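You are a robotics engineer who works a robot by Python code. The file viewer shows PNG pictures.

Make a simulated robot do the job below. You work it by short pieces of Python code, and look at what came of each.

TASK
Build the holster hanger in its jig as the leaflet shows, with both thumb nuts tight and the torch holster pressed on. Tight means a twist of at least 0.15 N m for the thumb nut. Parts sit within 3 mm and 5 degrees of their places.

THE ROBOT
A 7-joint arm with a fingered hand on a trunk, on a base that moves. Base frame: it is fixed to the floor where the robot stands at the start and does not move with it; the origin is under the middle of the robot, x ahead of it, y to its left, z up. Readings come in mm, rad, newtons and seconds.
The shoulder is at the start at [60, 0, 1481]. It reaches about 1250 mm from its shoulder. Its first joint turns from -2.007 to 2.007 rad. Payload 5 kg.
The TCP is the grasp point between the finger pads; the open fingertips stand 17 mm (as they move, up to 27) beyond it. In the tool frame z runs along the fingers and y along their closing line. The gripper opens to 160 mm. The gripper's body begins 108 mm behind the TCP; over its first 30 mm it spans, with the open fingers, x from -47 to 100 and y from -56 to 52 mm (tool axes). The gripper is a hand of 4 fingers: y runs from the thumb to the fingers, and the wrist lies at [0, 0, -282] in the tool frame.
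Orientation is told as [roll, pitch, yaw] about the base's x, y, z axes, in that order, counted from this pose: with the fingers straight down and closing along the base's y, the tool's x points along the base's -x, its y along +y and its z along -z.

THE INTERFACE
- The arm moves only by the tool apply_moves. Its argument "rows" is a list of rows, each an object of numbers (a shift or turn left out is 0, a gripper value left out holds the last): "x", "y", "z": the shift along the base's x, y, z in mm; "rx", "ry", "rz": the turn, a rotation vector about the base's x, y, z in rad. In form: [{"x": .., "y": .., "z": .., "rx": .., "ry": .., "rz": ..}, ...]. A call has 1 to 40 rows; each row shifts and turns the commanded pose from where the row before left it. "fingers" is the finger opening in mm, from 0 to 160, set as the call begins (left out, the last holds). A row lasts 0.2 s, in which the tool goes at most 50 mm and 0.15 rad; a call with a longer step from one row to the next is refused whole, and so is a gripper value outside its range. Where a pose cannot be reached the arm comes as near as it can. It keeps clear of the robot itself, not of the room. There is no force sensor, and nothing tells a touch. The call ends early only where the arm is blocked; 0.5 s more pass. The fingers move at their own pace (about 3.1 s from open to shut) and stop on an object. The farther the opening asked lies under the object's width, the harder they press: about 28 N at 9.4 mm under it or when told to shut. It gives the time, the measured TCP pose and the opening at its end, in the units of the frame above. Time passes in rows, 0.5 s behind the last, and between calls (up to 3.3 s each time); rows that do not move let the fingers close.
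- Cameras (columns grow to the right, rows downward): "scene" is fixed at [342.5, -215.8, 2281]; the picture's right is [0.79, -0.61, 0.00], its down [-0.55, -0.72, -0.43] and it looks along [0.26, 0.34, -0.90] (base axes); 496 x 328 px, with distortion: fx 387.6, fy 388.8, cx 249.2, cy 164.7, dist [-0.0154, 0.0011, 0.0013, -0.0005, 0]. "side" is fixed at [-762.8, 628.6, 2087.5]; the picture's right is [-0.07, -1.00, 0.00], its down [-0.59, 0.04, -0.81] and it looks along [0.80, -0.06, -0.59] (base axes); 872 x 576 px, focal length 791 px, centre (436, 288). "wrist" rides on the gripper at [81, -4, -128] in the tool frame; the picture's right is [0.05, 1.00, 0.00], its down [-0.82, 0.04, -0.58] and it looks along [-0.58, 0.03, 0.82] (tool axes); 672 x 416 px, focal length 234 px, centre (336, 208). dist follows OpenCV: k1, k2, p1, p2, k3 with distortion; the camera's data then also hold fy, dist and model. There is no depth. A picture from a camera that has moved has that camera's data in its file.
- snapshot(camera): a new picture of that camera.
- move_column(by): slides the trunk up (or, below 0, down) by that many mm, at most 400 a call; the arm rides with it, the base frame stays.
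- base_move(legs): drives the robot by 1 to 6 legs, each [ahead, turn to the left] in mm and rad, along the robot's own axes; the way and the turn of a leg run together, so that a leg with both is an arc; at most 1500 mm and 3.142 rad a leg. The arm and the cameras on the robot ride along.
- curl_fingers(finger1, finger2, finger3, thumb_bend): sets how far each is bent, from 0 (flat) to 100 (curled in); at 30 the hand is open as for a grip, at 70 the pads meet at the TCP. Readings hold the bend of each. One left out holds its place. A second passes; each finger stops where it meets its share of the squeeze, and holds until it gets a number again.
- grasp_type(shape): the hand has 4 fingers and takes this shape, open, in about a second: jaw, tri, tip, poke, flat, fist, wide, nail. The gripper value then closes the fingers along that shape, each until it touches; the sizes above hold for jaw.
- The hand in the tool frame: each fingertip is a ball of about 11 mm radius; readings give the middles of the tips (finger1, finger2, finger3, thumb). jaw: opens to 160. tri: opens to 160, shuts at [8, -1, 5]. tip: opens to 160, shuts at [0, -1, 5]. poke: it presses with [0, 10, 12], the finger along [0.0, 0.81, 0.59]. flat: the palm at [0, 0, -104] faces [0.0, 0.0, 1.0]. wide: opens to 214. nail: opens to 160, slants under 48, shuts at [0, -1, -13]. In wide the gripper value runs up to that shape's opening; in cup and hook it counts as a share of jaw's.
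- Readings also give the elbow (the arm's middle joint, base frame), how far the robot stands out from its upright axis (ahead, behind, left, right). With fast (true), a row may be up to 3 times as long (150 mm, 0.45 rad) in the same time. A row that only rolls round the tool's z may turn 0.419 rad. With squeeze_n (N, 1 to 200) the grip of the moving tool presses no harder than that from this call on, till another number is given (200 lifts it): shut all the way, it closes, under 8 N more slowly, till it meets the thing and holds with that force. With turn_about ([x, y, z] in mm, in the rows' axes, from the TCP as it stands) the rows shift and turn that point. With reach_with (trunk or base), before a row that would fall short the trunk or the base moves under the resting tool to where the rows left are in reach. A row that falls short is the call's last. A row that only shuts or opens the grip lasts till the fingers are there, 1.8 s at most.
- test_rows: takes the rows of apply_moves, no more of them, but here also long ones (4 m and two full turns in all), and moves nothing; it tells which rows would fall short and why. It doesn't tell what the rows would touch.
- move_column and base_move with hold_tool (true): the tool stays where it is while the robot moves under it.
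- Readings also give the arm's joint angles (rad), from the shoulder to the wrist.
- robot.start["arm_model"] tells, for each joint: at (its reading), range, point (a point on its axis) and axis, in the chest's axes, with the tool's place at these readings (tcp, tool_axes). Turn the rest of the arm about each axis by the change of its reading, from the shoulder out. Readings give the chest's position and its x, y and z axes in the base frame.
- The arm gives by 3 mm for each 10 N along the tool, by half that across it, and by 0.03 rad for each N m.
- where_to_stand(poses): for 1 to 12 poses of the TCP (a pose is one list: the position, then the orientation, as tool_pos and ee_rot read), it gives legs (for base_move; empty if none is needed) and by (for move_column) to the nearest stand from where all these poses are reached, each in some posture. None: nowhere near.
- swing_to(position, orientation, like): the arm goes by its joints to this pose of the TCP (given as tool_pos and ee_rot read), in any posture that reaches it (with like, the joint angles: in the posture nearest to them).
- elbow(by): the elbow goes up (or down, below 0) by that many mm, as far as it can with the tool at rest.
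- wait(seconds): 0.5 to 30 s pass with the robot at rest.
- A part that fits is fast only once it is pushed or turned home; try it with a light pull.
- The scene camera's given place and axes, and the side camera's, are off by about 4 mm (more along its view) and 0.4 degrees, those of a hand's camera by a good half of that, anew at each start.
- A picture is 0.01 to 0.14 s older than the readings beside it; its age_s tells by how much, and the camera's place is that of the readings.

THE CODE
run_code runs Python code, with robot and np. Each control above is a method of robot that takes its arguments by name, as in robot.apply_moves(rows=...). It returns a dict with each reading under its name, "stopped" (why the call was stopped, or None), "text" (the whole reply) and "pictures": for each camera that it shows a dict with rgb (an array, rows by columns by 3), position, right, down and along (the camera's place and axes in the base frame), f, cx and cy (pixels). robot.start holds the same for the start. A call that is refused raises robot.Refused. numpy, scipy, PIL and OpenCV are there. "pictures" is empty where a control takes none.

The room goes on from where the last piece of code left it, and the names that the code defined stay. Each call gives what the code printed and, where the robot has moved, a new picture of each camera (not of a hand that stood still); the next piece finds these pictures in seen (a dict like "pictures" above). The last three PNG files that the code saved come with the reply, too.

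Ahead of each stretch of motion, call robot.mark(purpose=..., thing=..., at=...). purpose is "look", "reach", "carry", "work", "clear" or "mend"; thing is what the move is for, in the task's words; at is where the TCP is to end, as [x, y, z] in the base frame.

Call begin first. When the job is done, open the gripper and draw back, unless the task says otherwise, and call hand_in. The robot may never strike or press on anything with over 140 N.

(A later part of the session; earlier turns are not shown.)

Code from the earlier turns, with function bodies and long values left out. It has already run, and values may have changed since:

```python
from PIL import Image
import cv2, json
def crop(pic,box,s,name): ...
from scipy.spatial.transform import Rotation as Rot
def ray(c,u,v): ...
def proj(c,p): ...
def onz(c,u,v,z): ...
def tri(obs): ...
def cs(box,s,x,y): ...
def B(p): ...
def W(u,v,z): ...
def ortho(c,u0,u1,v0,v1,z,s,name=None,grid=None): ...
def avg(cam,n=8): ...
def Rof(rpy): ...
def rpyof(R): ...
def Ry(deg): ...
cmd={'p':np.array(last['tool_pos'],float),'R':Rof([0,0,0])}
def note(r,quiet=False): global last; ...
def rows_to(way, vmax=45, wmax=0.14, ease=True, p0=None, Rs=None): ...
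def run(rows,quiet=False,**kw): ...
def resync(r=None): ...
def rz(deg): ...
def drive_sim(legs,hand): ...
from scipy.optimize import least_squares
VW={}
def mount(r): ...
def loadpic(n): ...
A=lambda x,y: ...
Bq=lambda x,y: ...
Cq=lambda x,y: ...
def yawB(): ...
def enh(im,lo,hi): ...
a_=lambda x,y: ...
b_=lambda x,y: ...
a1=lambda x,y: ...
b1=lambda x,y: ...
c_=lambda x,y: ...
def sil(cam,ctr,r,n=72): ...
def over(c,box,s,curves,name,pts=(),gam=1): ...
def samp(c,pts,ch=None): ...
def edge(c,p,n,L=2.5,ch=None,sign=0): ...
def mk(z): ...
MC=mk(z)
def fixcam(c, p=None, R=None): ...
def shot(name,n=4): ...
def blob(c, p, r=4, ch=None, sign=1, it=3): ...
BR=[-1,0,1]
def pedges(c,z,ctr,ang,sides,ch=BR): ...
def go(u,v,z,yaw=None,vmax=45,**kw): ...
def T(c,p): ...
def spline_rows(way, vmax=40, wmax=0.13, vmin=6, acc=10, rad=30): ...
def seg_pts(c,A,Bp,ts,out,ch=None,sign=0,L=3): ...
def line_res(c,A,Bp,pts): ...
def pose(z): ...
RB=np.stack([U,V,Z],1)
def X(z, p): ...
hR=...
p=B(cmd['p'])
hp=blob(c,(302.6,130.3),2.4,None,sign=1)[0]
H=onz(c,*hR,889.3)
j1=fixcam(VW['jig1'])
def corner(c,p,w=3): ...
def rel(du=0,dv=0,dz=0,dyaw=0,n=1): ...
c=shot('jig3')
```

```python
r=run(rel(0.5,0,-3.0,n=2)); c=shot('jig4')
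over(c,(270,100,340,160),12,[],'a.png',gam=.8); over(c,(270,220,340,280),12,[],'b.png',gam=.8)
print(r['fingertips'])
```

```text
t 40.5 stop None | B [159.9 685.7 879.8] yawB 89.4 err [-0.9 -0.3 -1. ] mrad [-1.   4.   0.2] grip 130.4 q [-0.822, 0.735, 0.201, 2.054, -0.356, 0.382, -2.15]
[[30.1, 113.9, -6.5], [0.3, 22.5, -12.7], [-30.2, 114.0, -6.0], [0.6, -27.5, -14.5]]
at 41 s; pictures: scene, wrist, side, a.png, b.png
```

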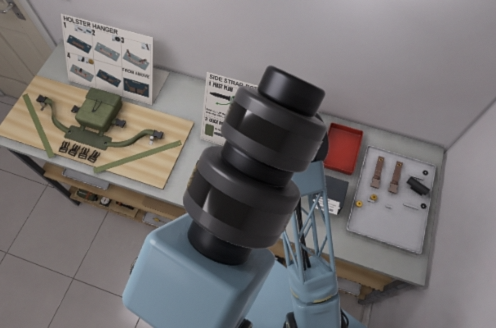

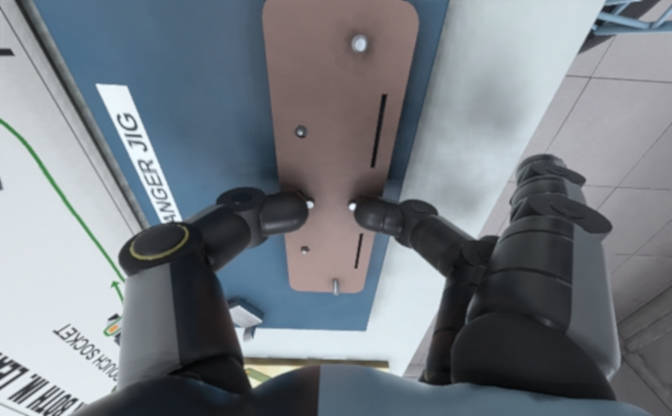

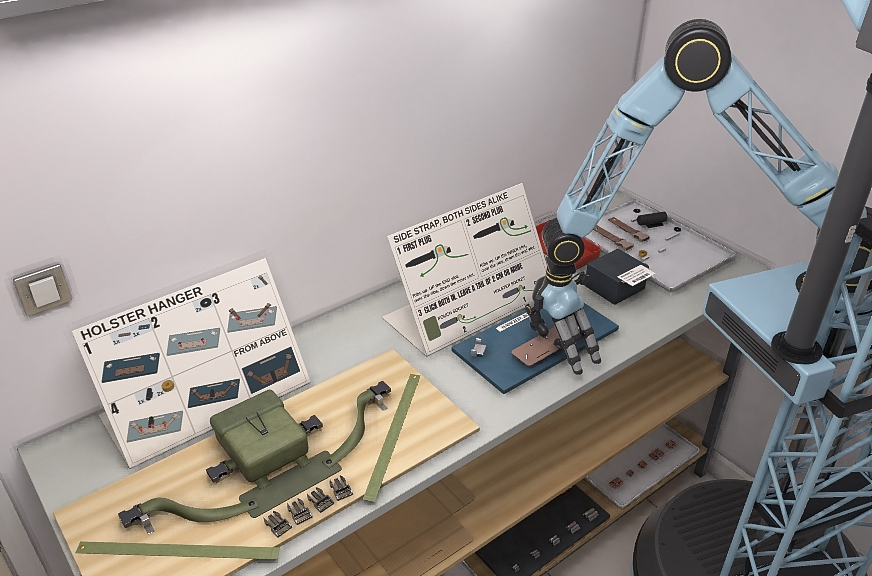

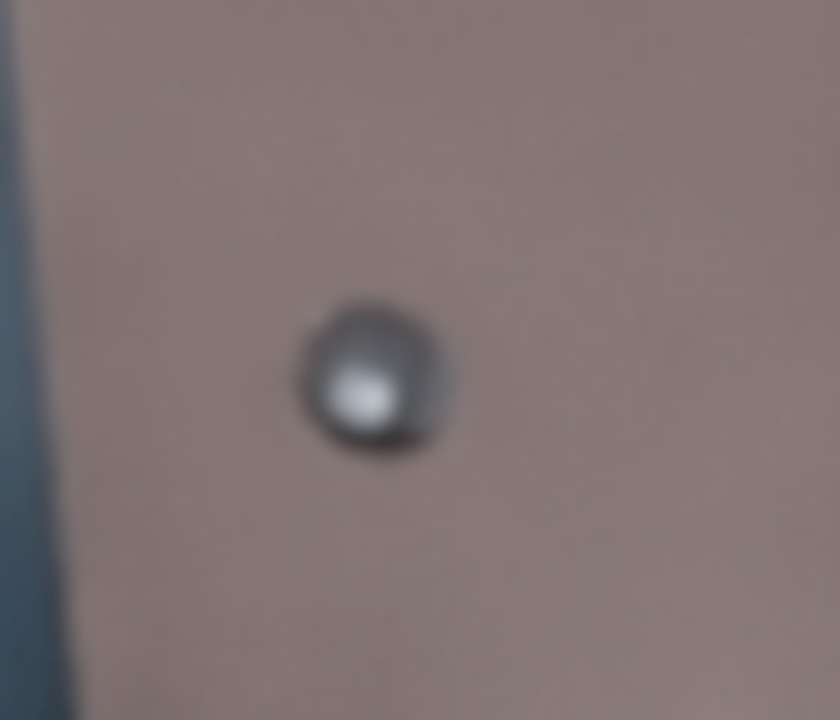

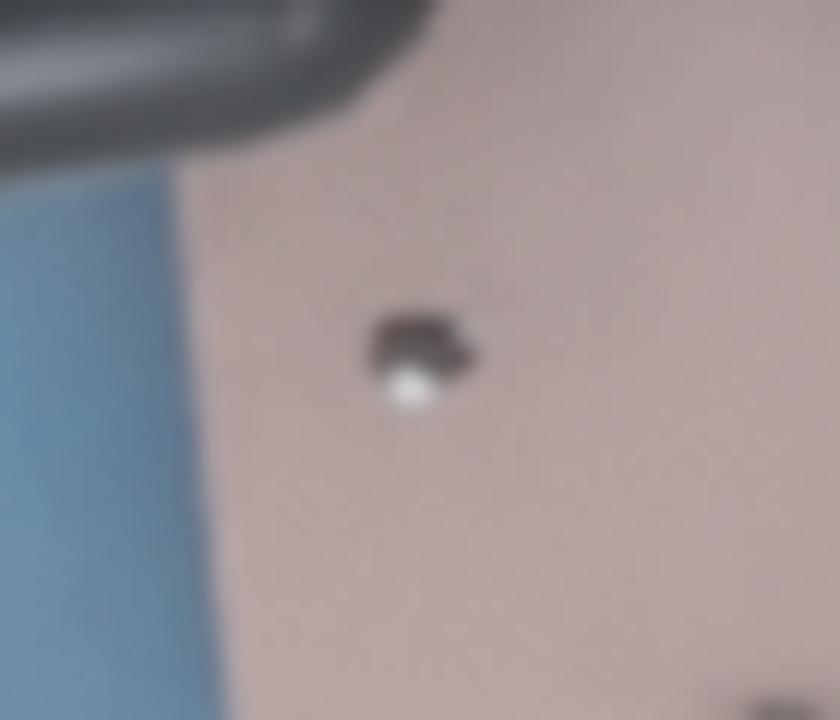

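```python
robot.mark(purpose='clear',thing='hanger plate',at=[float(x) for x in cmd['p']+[0,0,40]])
r=run(rel(0,0,0,n=3)+rel(0,0,2)+rel(0,0,6)+rel(0,0,32,n=2),fingers=34); print(r['shape'],r['fingertips'],r['bend']); c=shot('jig5')
ortho(c,20,280,640,760,882,6,'a.png',10);
s=robot.snapshot(camera='side')['pictures']['side']; crop(s,(470,290,620,390),10,'b.png');
```

```text
t 43.2 stop None | B [160.2 685.3 920. ] yawB 89.4 err [-0.6 -0.7 -0.8] mrad [-1.   4.   0.2] grip 33.4 q [-0.789, 0.665, 0.243, 2.065, -0.342, 0.447, -2.161]
nail [[29.8, 124.2, -15.3], [-0.4, 27.9, -10.8], [-29.5, 125.1, -15.2], [0.2, -30.4, -14.3]] [2.0, 66.0, 1.0, 51.0]
at 43 s; pictures: scene, wrist, side, a.png, b.png
```

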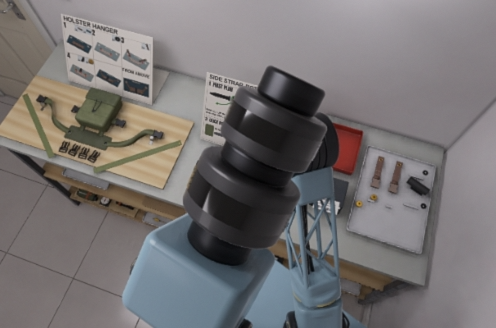

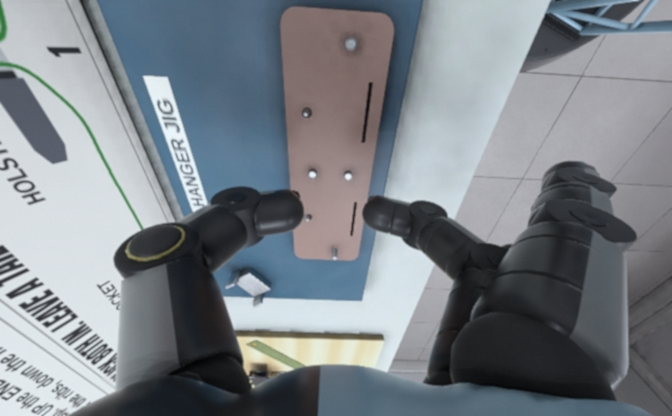

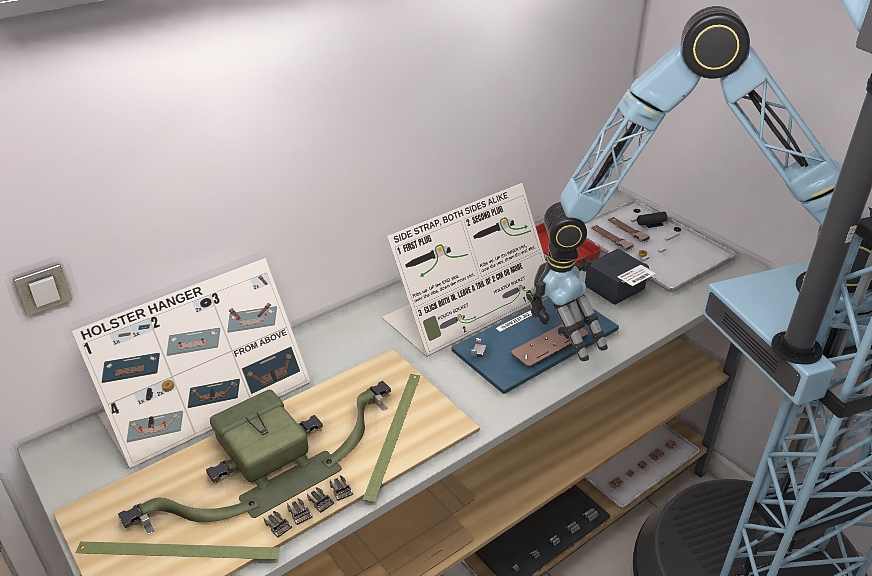

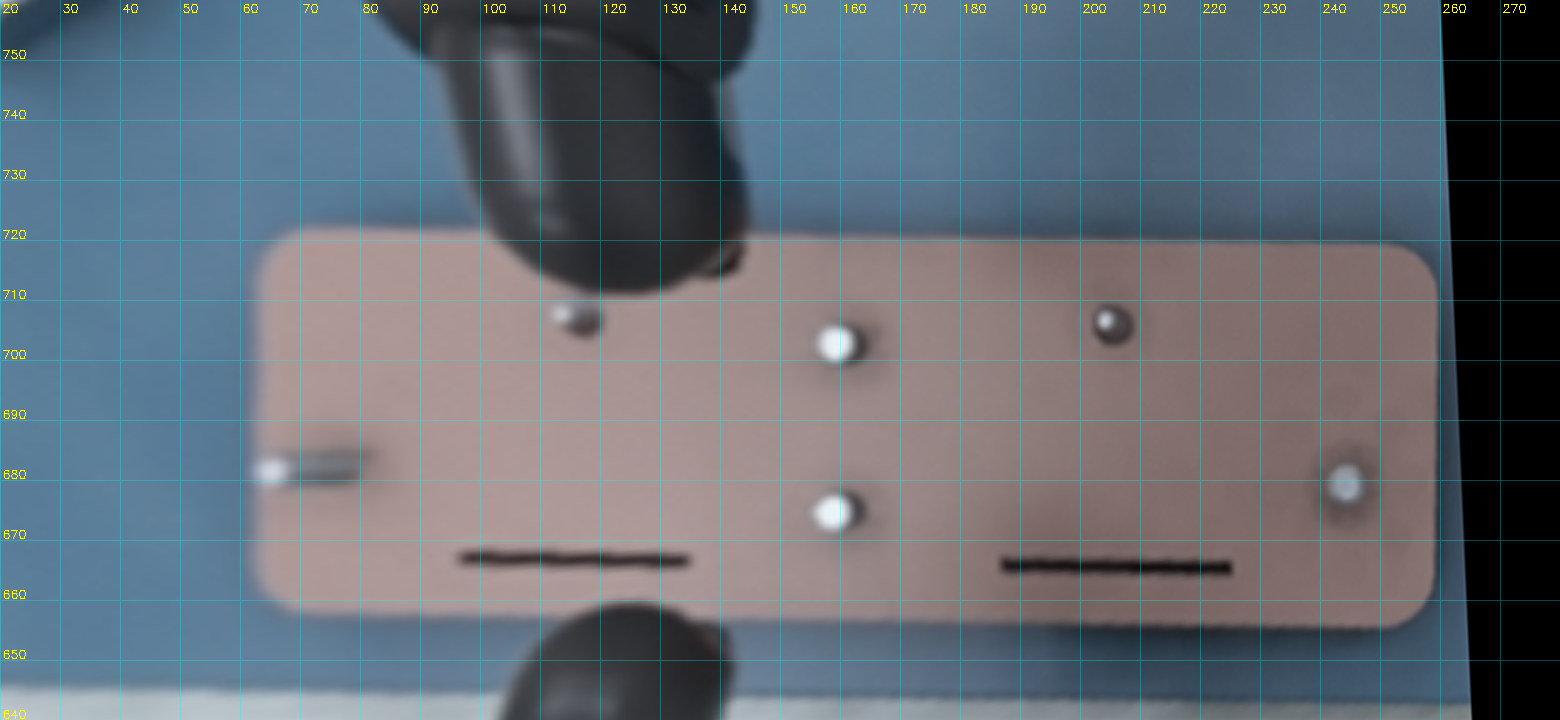

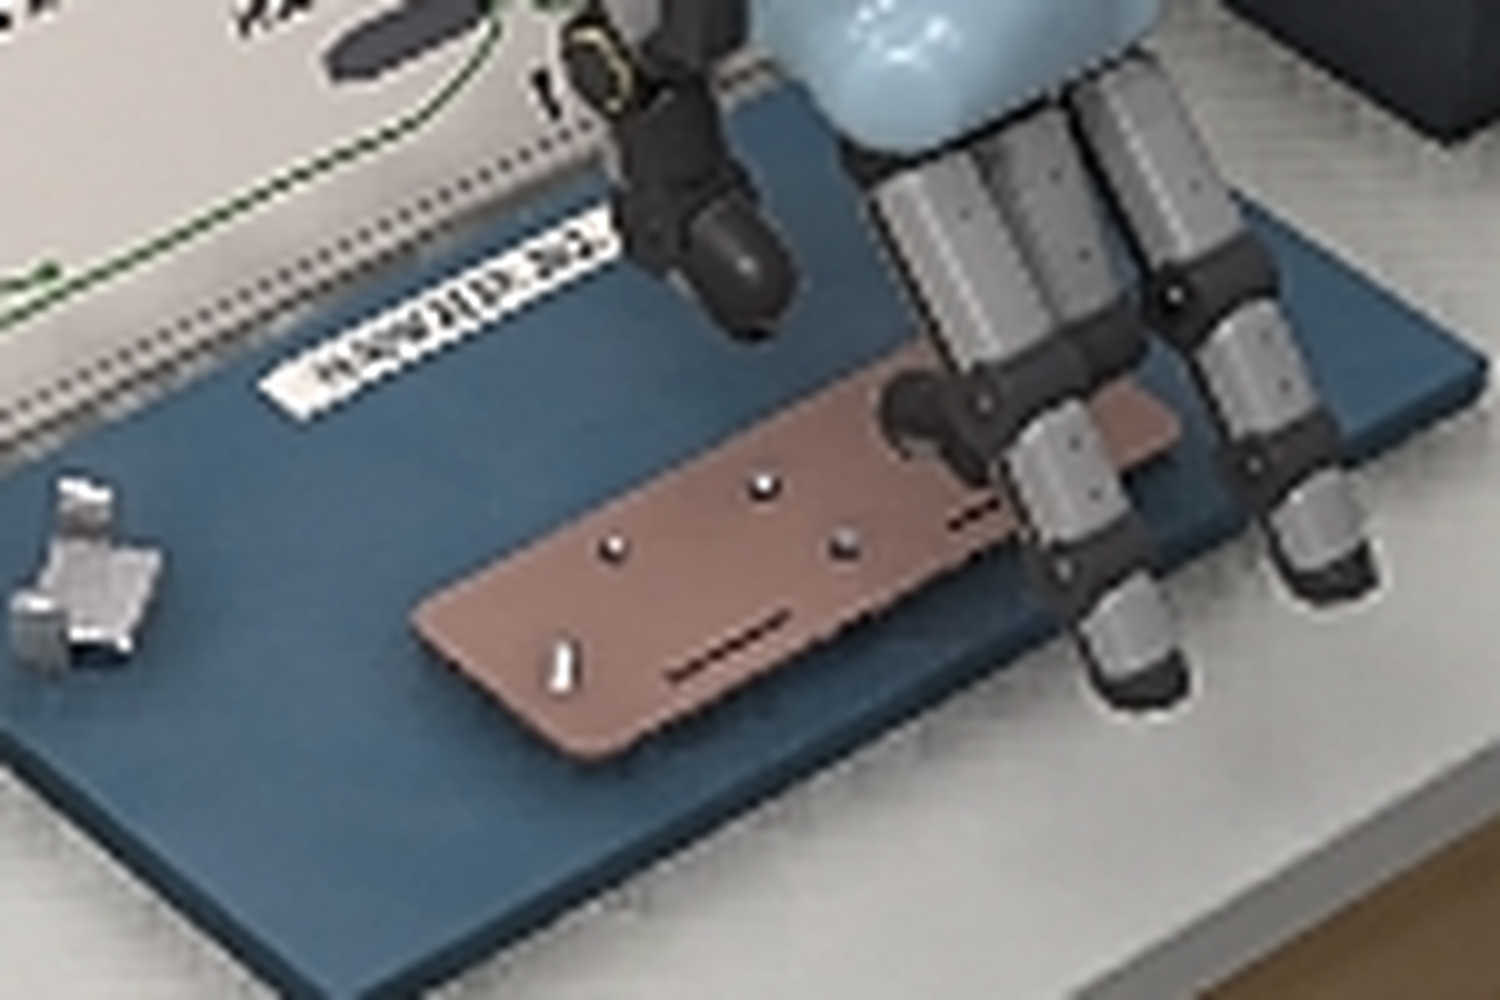

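```python
def fit_plate(c,zp,tb,tf,tl=(),tr=(),extra=(),flat=False):
    segs=[((-90,32,0),(90,32,0),(0,1,0),tb),((-90,-32,0),(90,-32,0),(0,-1,0),tf),((-100,-22,0),(-100,22,0),(-1,0,0),tl),((100,-22,0),(100,22,0),(1,0,0),tr)]
    segs=[s for s in segs if len(s[3])]; zp=np.array(zp,float)
    for it in range(3):
        M=[seg_pts(c,X(zp,a),X(zp,b),ts,X(zp,o)-X(zp,(0,0,0)),ch=BR,sign=1,L=[5,3,2.5][it]) for a,b,o,ts in segs]
        def res(z):
            out=[line_res(c,X(z,a),X(z,b),m)/.2 for (a,b,o,ts),m in zip(segs,M)]
            out+=[(proj(c,X(z,p))[0]-q)/.3 for p,q in extra]+[z[3:5]/(.003 if flat else .1)]
            return np.concatenate(out)
        f=least_squares(res,zp,loss='soft_l1'); zp=f.x
    print('plate',zp[:3],np.degrees(zp[3:6]).round(2).tolist(),'cost',round(f.cost,1),len(f.fun)); return zp
L_=np.linspace
zp5=fit_plate(c,[160,688.5,880,0,0,np.radians(-.8)],np.r_[0,.05,.1,L_(.5,1,10)],np.r_[0,.05,.1,.15,L_(.5,1,10)],[.7,.8,.9],L_(.1,.9,6))
zp5f=fit_plate(c,zp5,np.r_[0,.05,.1,L_(.5,1,10)],np.r_[0,.05,.1,.15,L_(.5,1,10)],[.7,.8,.9],L_(.1,.9,6),flat=True)
def Xinv(z,p): return (np.array(p)-W(*z[:3]))@(RB@Rot.from_euler('xyz',z[3:6]).as_matrix())
st=blob(c,(351,44.5),5.3,BR); print(st,Xinv(zp5f,onz(c,*st[0],zp5f[2]+14)))
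for h in (13,14,15,16): print(h,Xinv(zp5f,onz(c,*proj(c,W(65.2,681.5,882))[0],zp5f[2]+h)))
S2=avg('scene',6); D2=avg('side',6)
ortho(S2,540,960,620,1120,858,2.4,'a.png',20)
t2=fixcam(VW['tray2']); ortho(t2,760,960,520,800,850,4,'b.png',10)
crop(VW['tray0'],(150,200,480,330),5,'c.png');
```

```text
plate [159.3 689.2 882.3] [-3.8, -1.03, -0.9] cost 23.0 38
plate [159.3 688.7 881.9] [-0.1, -1.14, -0.81] cost 33.0 38
(array([351.2,  43.9]), (10.864473876953125, 12.314476318359375)) [85.6 -7.5 12.3]
13 [-79.7  -7.8  14.6]
14 [-78.6  -7.8  15.6]
15 [-77.5  -7.7  16.5]
16 [-76.4  -7.7  17.5]
at 43 s; pictures: a.png, b.png, c.png
```

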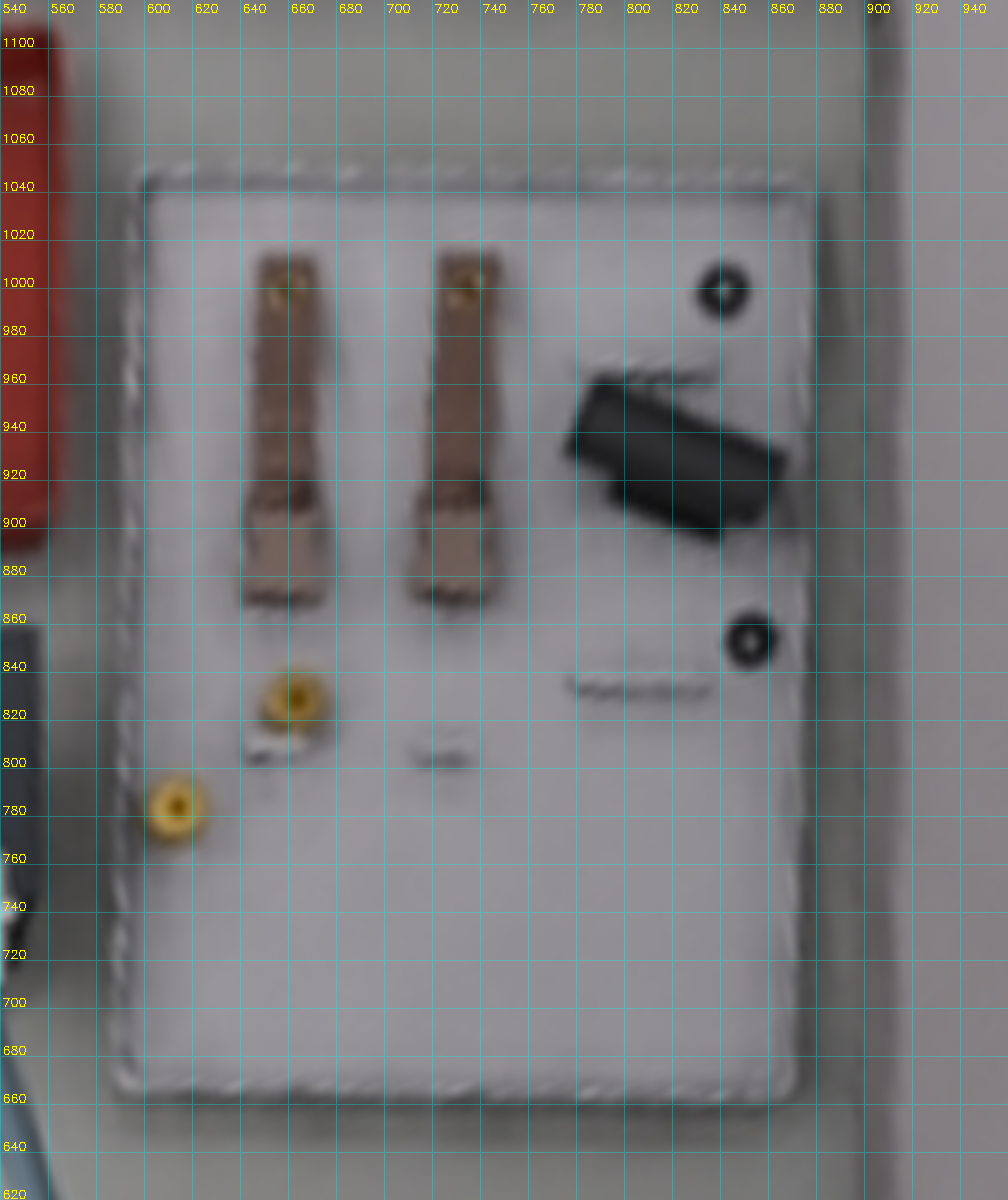

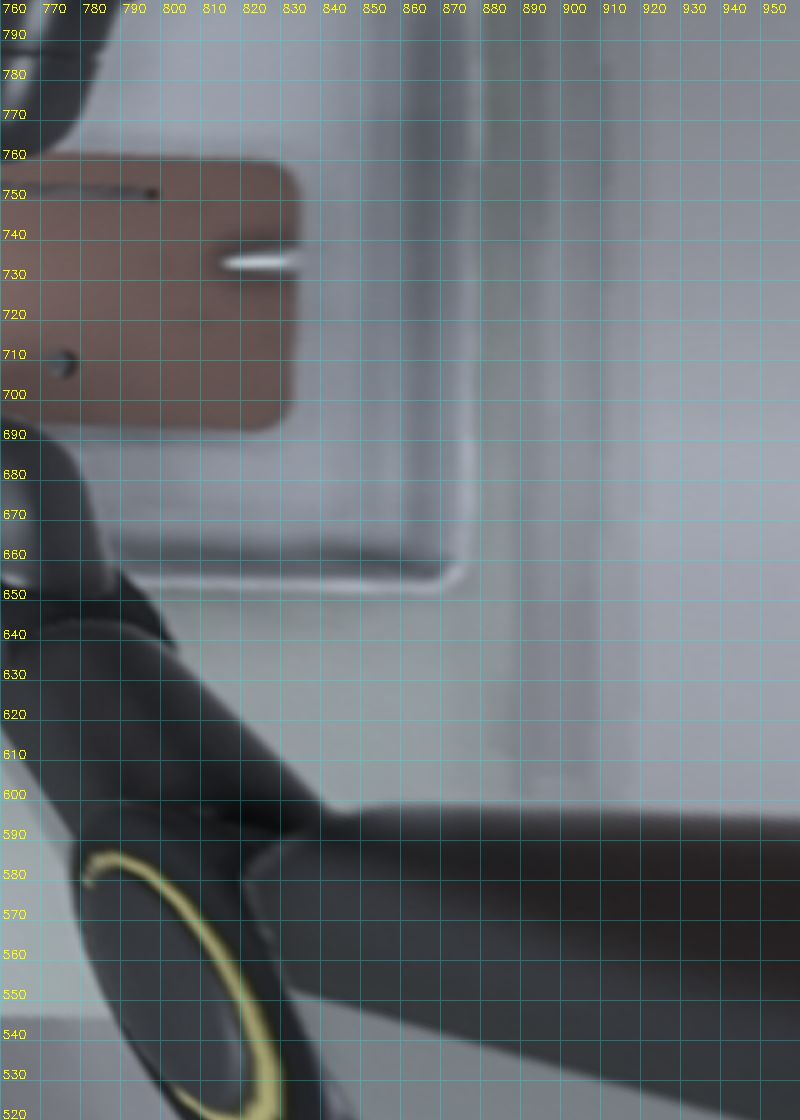

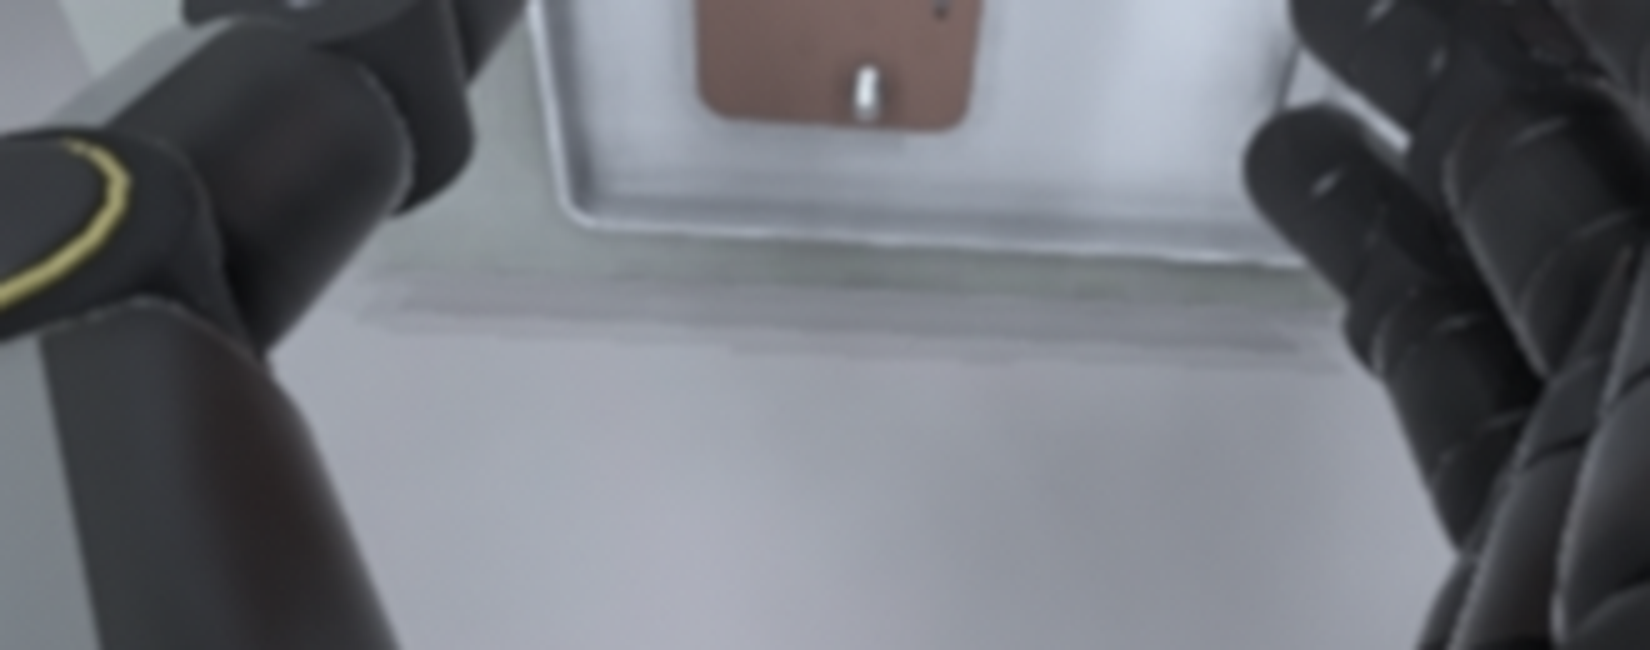

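```python
st0=dict(robot.start['pictures']['wrist']); st0['tR']=Rof(robot.start['ee_rot']); st0['tp']=np.array(robot.start['tool_pos']); st0=fixcam(st0)
ortho(st0,700,1100,-50,700,0,1.6,'a.png',50)
t0=fixcam(VW['tray0']); j0=fixcam(VW['jig0'])
im1=crop(t0,(572,230,672,360),6,'b.png'); im2=crop(j0,(0,270,130,416),6,'b.png'); 
im=Image.new('RGB',(1400,880)); im.paste(im1,(0,0)); im.paste(im2,(610,0)); Image.fromarray(enh(im,90,230)).save('b.png')
im1=crop(S2,(410,90,496,200),7,'c.png'); im2=crop(D2,(580,0,680,220),4,'c.png')
im=Image.new('RGB',(1020,880)); im.paste(im1,(0,0)); im.paste(im2,(610,0)); Image.fromarray(enh(im,70,220)).save('c.png')
def onx(p,x):
    o,d=ray(MC,*p); return o+d*(x-o[0])/d[0]
for k,p,x in (('thumb IP',(235,198),14),('thumb MCP',(155,245),17),('f2 DIP',(428,210),12),('f2 PIP',(487,252),13),('f1 DIP',(585,178),42),('f1 PIP',(590,220),43)): print(k,onx(p,x))
```

```text
thumb IP [ 14.  -52.5 -22.3]
thumb MCP [ 17.  -68.5 -61.5]
f2 DIP [ 12.   51.5 -22.3]
f2 PIP [ 13.   67.1 -53.9]
f1 DIP [ 42.  107.6 -35.8]
f1 PIP [ 43.   79.1 -68.6]
at 43 s; pictures: a.png, b.png, c.png
```

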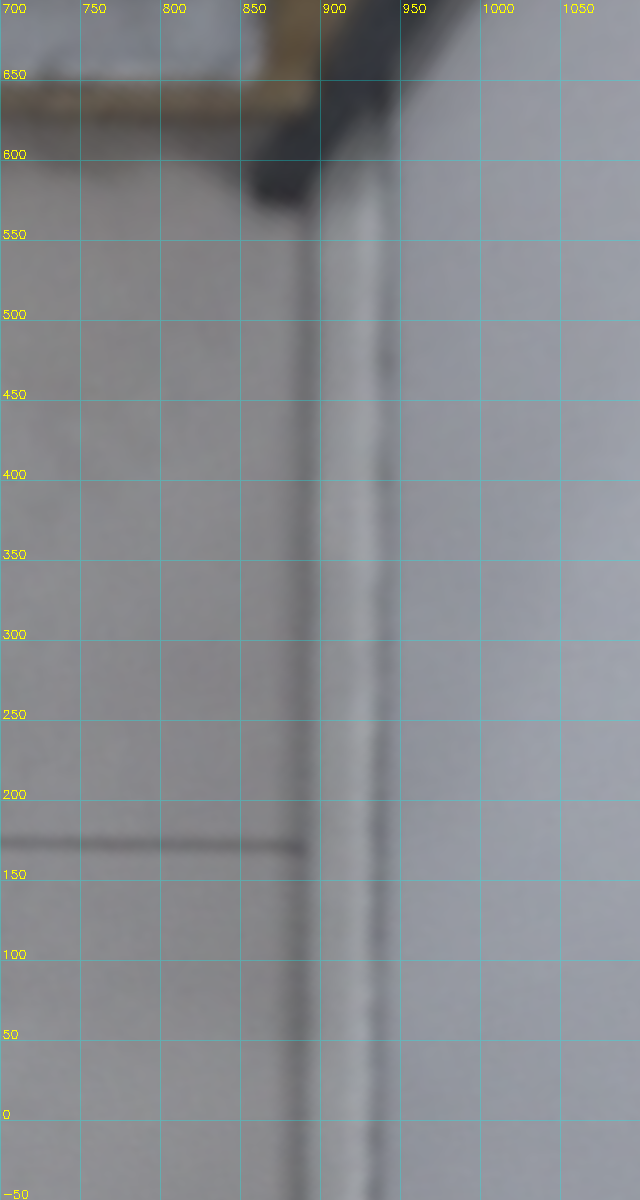

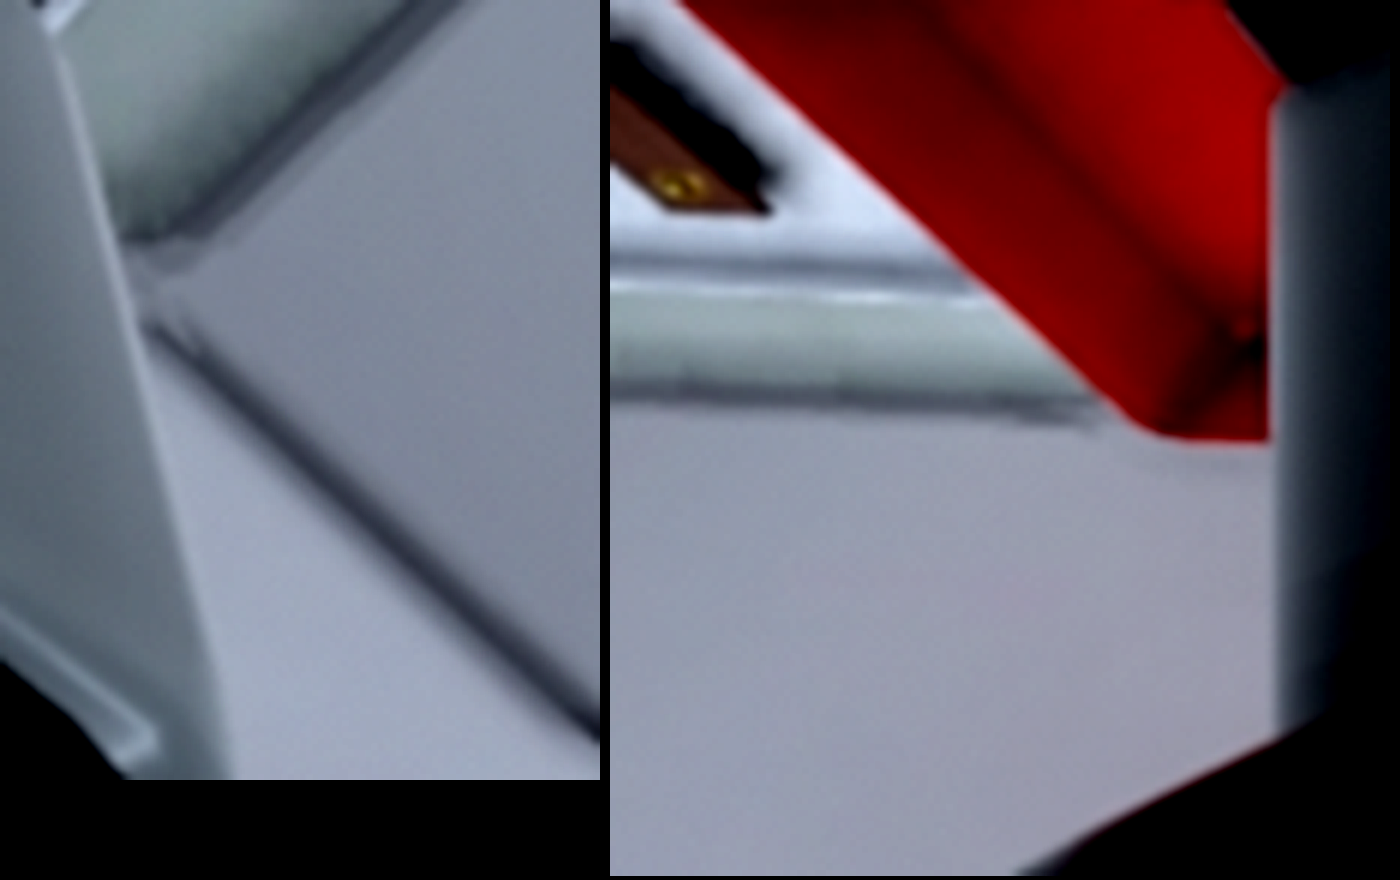

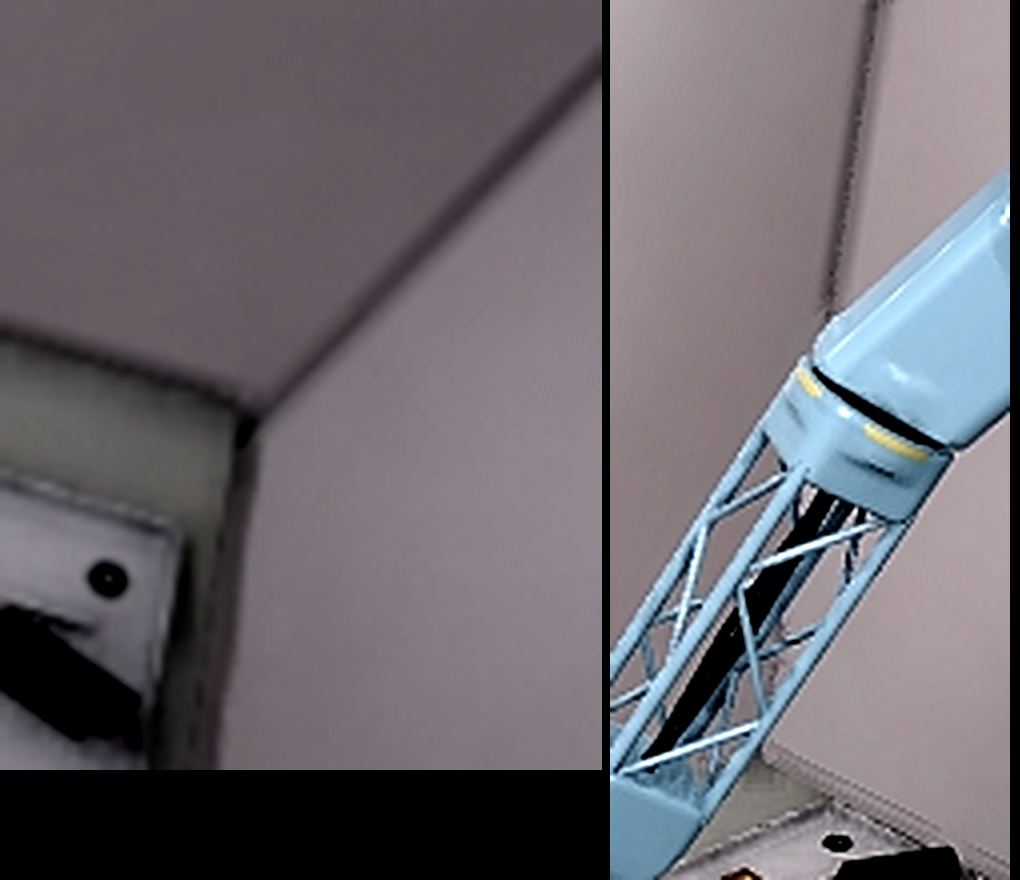

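```python
for p in ((400,550),(590,720),(200,365)):
    o,d=ray(t0,*cs((572,230),6,*p)); o,d=B(o),B(d); print(o+d*(914-o[0])/d[0])
print(B(onz(t0,*cs((572,230),6,170,238),850)),B(onz(t0,*cs((572,230),6,400,5),850)))
tot=-72-yawB()
rows=spline_rows([(W(200,690,985),tot*.08),(W(600,830,990),tot*.72),(W(822,940,935),tot)],vmax=46,wmax=0.145,vmin=14,acc=14)
print(len(rows),robot.test_rows(rows=rows)['text'])
```

```text
[ 914.  1136.3  915.4]
[ 914.  1137.7  948.6]
[ 914.  1136.2  870.5]
[ 893.5 1133.6  850. ] [ 820.3 1130.9  850. ]
22 every row is in reach
fingertips at the last pose, as now bent (base frame): [[1292.0, -40.0, 949.0], [1257.0, -134.0, 945.0], [1340.0, -76.0, 949.0], [1221.0, -180.0, 948.0]]
at 43 s; pictures: scene, wrist, side
```

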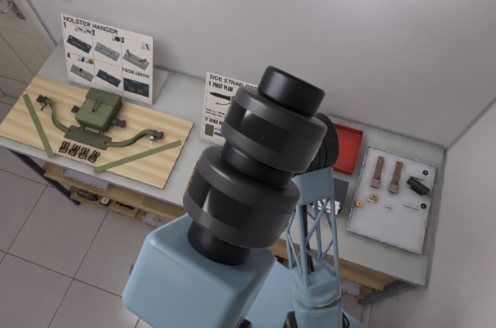

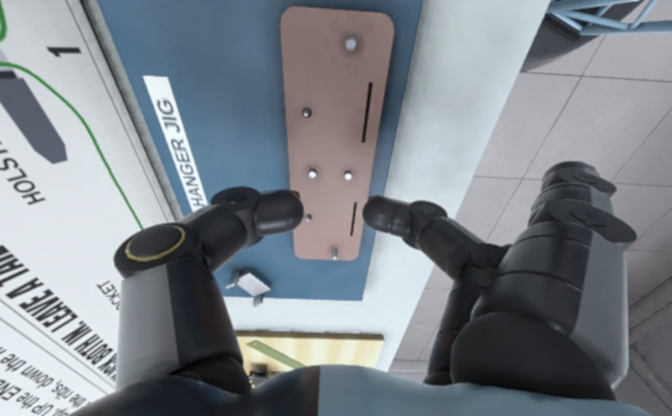

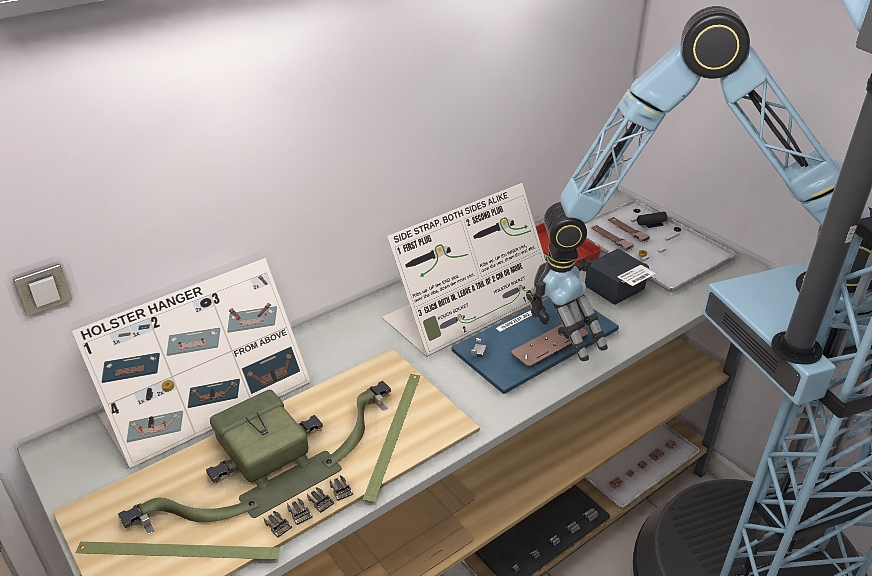

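```python
robot.mark(purpose='reach',thing='first washer',at=[float(x) for x in W(830,989,855)])
r=run(rows,fingers=24); print(r['fingertips'],r['bend']); c=shot('w0')
ortho(c,700,920,780,1080,858,4.5,'a.png',10);
```

```text
t 48.1 stop None | B [820.2 940.3 934.9] yawB -72.0 err [-1.8  0.3 -0.1] mrad [-2.8  2.2 -0.4] grip 24.4 q [-0.154, 0.922, -0.384, 1.478, 0.415, 0.826, -1.014]
[[31.0, 121.2, -12.1], [0.3, 23.1, -11.8], [-29.8, 123.1, -12.3], [-0.3, -25.2, -14.3]] [3.0, 69.0, 2.0, 54.0]
at 48 s; pictures: scene, wrist, side, a.png
```

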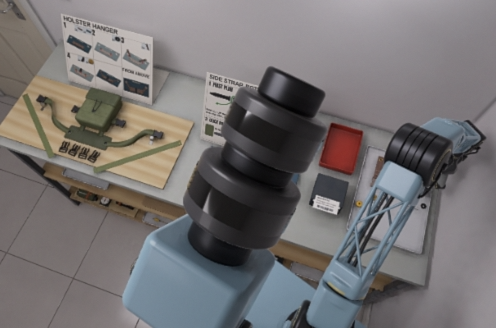

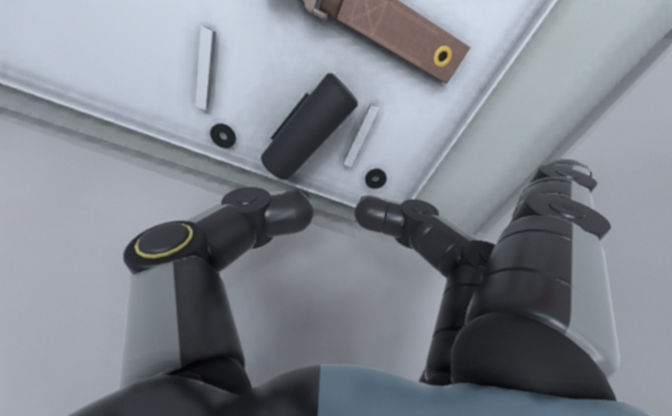

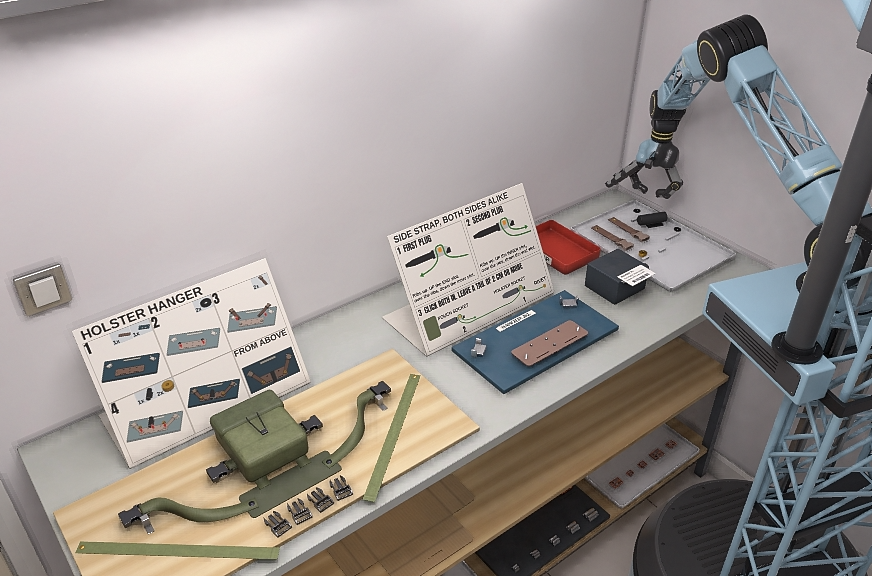

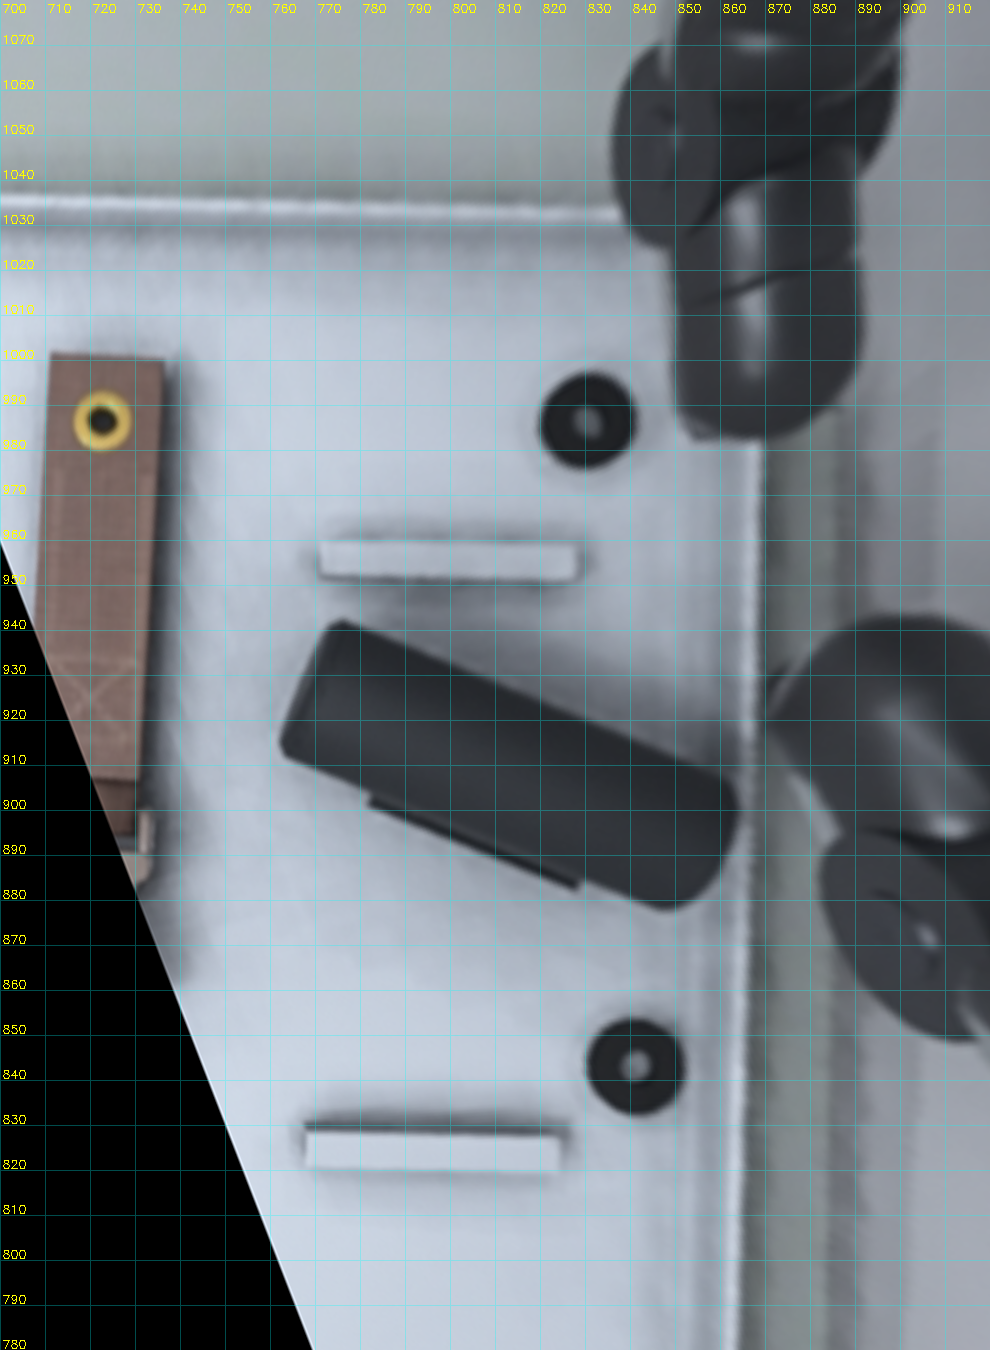

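```python
def circ(c,ctr,z,r,ch=None,sign=1,angs=None,L=2.5,it=3,fixr=False):
    # circle on the level z, in bench coordinates; sign>0: brighter outside
    ctr=np.array(ctr[:2],float); angs=np.radians(np.arange(0,360,12) if angs is None else np.array(angs,float))
    for k in range(it):
        E=[]
        for a in angs:
            n=W(np.cos(a),np.sin(a),0); t_=W(-np.sin(a),np.cos(a),0); q=W(*ctr,z)+r*n; p0,p1,p2=proj(c,[q,q+t_*.1,q+n]); d=p1-p0; nn=np.array([-d[1],d[0]]); nn*=np.sign(nn@(p2-p0))
            E.append(B(onz(c,*edge(c,p0,nn,L=L,ch=ch,sign=sign)[0],z))[:2])
        E=np.array(E); f=least_squares(lambda x:np.linalg.norm(E-x[:2],axis=1)-(r if fixr else x[2]),[*ctr,r],loss='soft_l1',f_scale=.2); ctr=f.x[:2]
        if not fixr: r=f.x[2]
    return ctr,round(r,2),round(float(np.std(f.fun)),2)
print(circ(c,(831,986.5),855.5,10.8),circ(c,(841.3,843),855.5,10.8))
w1=circ(c,(831,986.5),855.5,10.8)[0]
def tiltR(yaw,roll=0,lean=0):
    # roll>0 lifts the fingers' side (+y); lean>0 lifts the side away from the camera (-x)
    R=Ry(yaw); return R@Rot.from_euler('xy',[-np.radians(roll),-np.radians(lean)]).as_matrix()
Rt=tiltR(-70,1.5); print(B(Rt@[0,100,0]),B(tiltR(-70,0,5)@[-100,0,0]))
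def to(p,R,vmax=45,wmax=.14,via=(),**kw):
    w=Rot.from_matrix(R@cmd['R'].T).as_rotvec()
    way=[(q,w*f) for q,f in via]; way.append((p,w*(1-sum(f for q,f in via))))
    return run(rows_to(way,vmax=vmax,wmax=wmax),**kw)
p=W(*w1,866)-Rt@[0,-0.5,0]
r=to(p,Rt,vmax=16,via=[(p+[0,0,36],1)]); print(r['fingertips']); c=shot('w1')
over(c,(260,150,420,260),9,[],'a.png',gam=.7)
print(circ(c,w1,855.5,10.8,angs=np.r_[120:290:10]))
```

```text
(array([831.7, 987.4]), np.float64(10.81), 0.25) (array([842.5, 842.2]), np.float64(11.01), 0.23)
[-34.2  93.9   2.6] [93.6 34.1  8.7]
t 50.1 stop None | B [831.5 988.5 864.8] yawB -70.0 err [-0.   0.6 -1.2] mrad [-0.5  0.9 -0.3] grip 24.4 q [-0.112, 1.077, -0.342, 1.314, 0.445, 0.808, -1.038]
[[31.0, 121.2, -12.1], [0.3, 23.1, -11.8], [-29.8, 123.1, -12.3], [-0.3, -25.2, -14.3]]
(array([829.9, 987.3]), np.float64(10.49), 0.04)
at 50 s; pictures: scene, wrist, side, a.png
```

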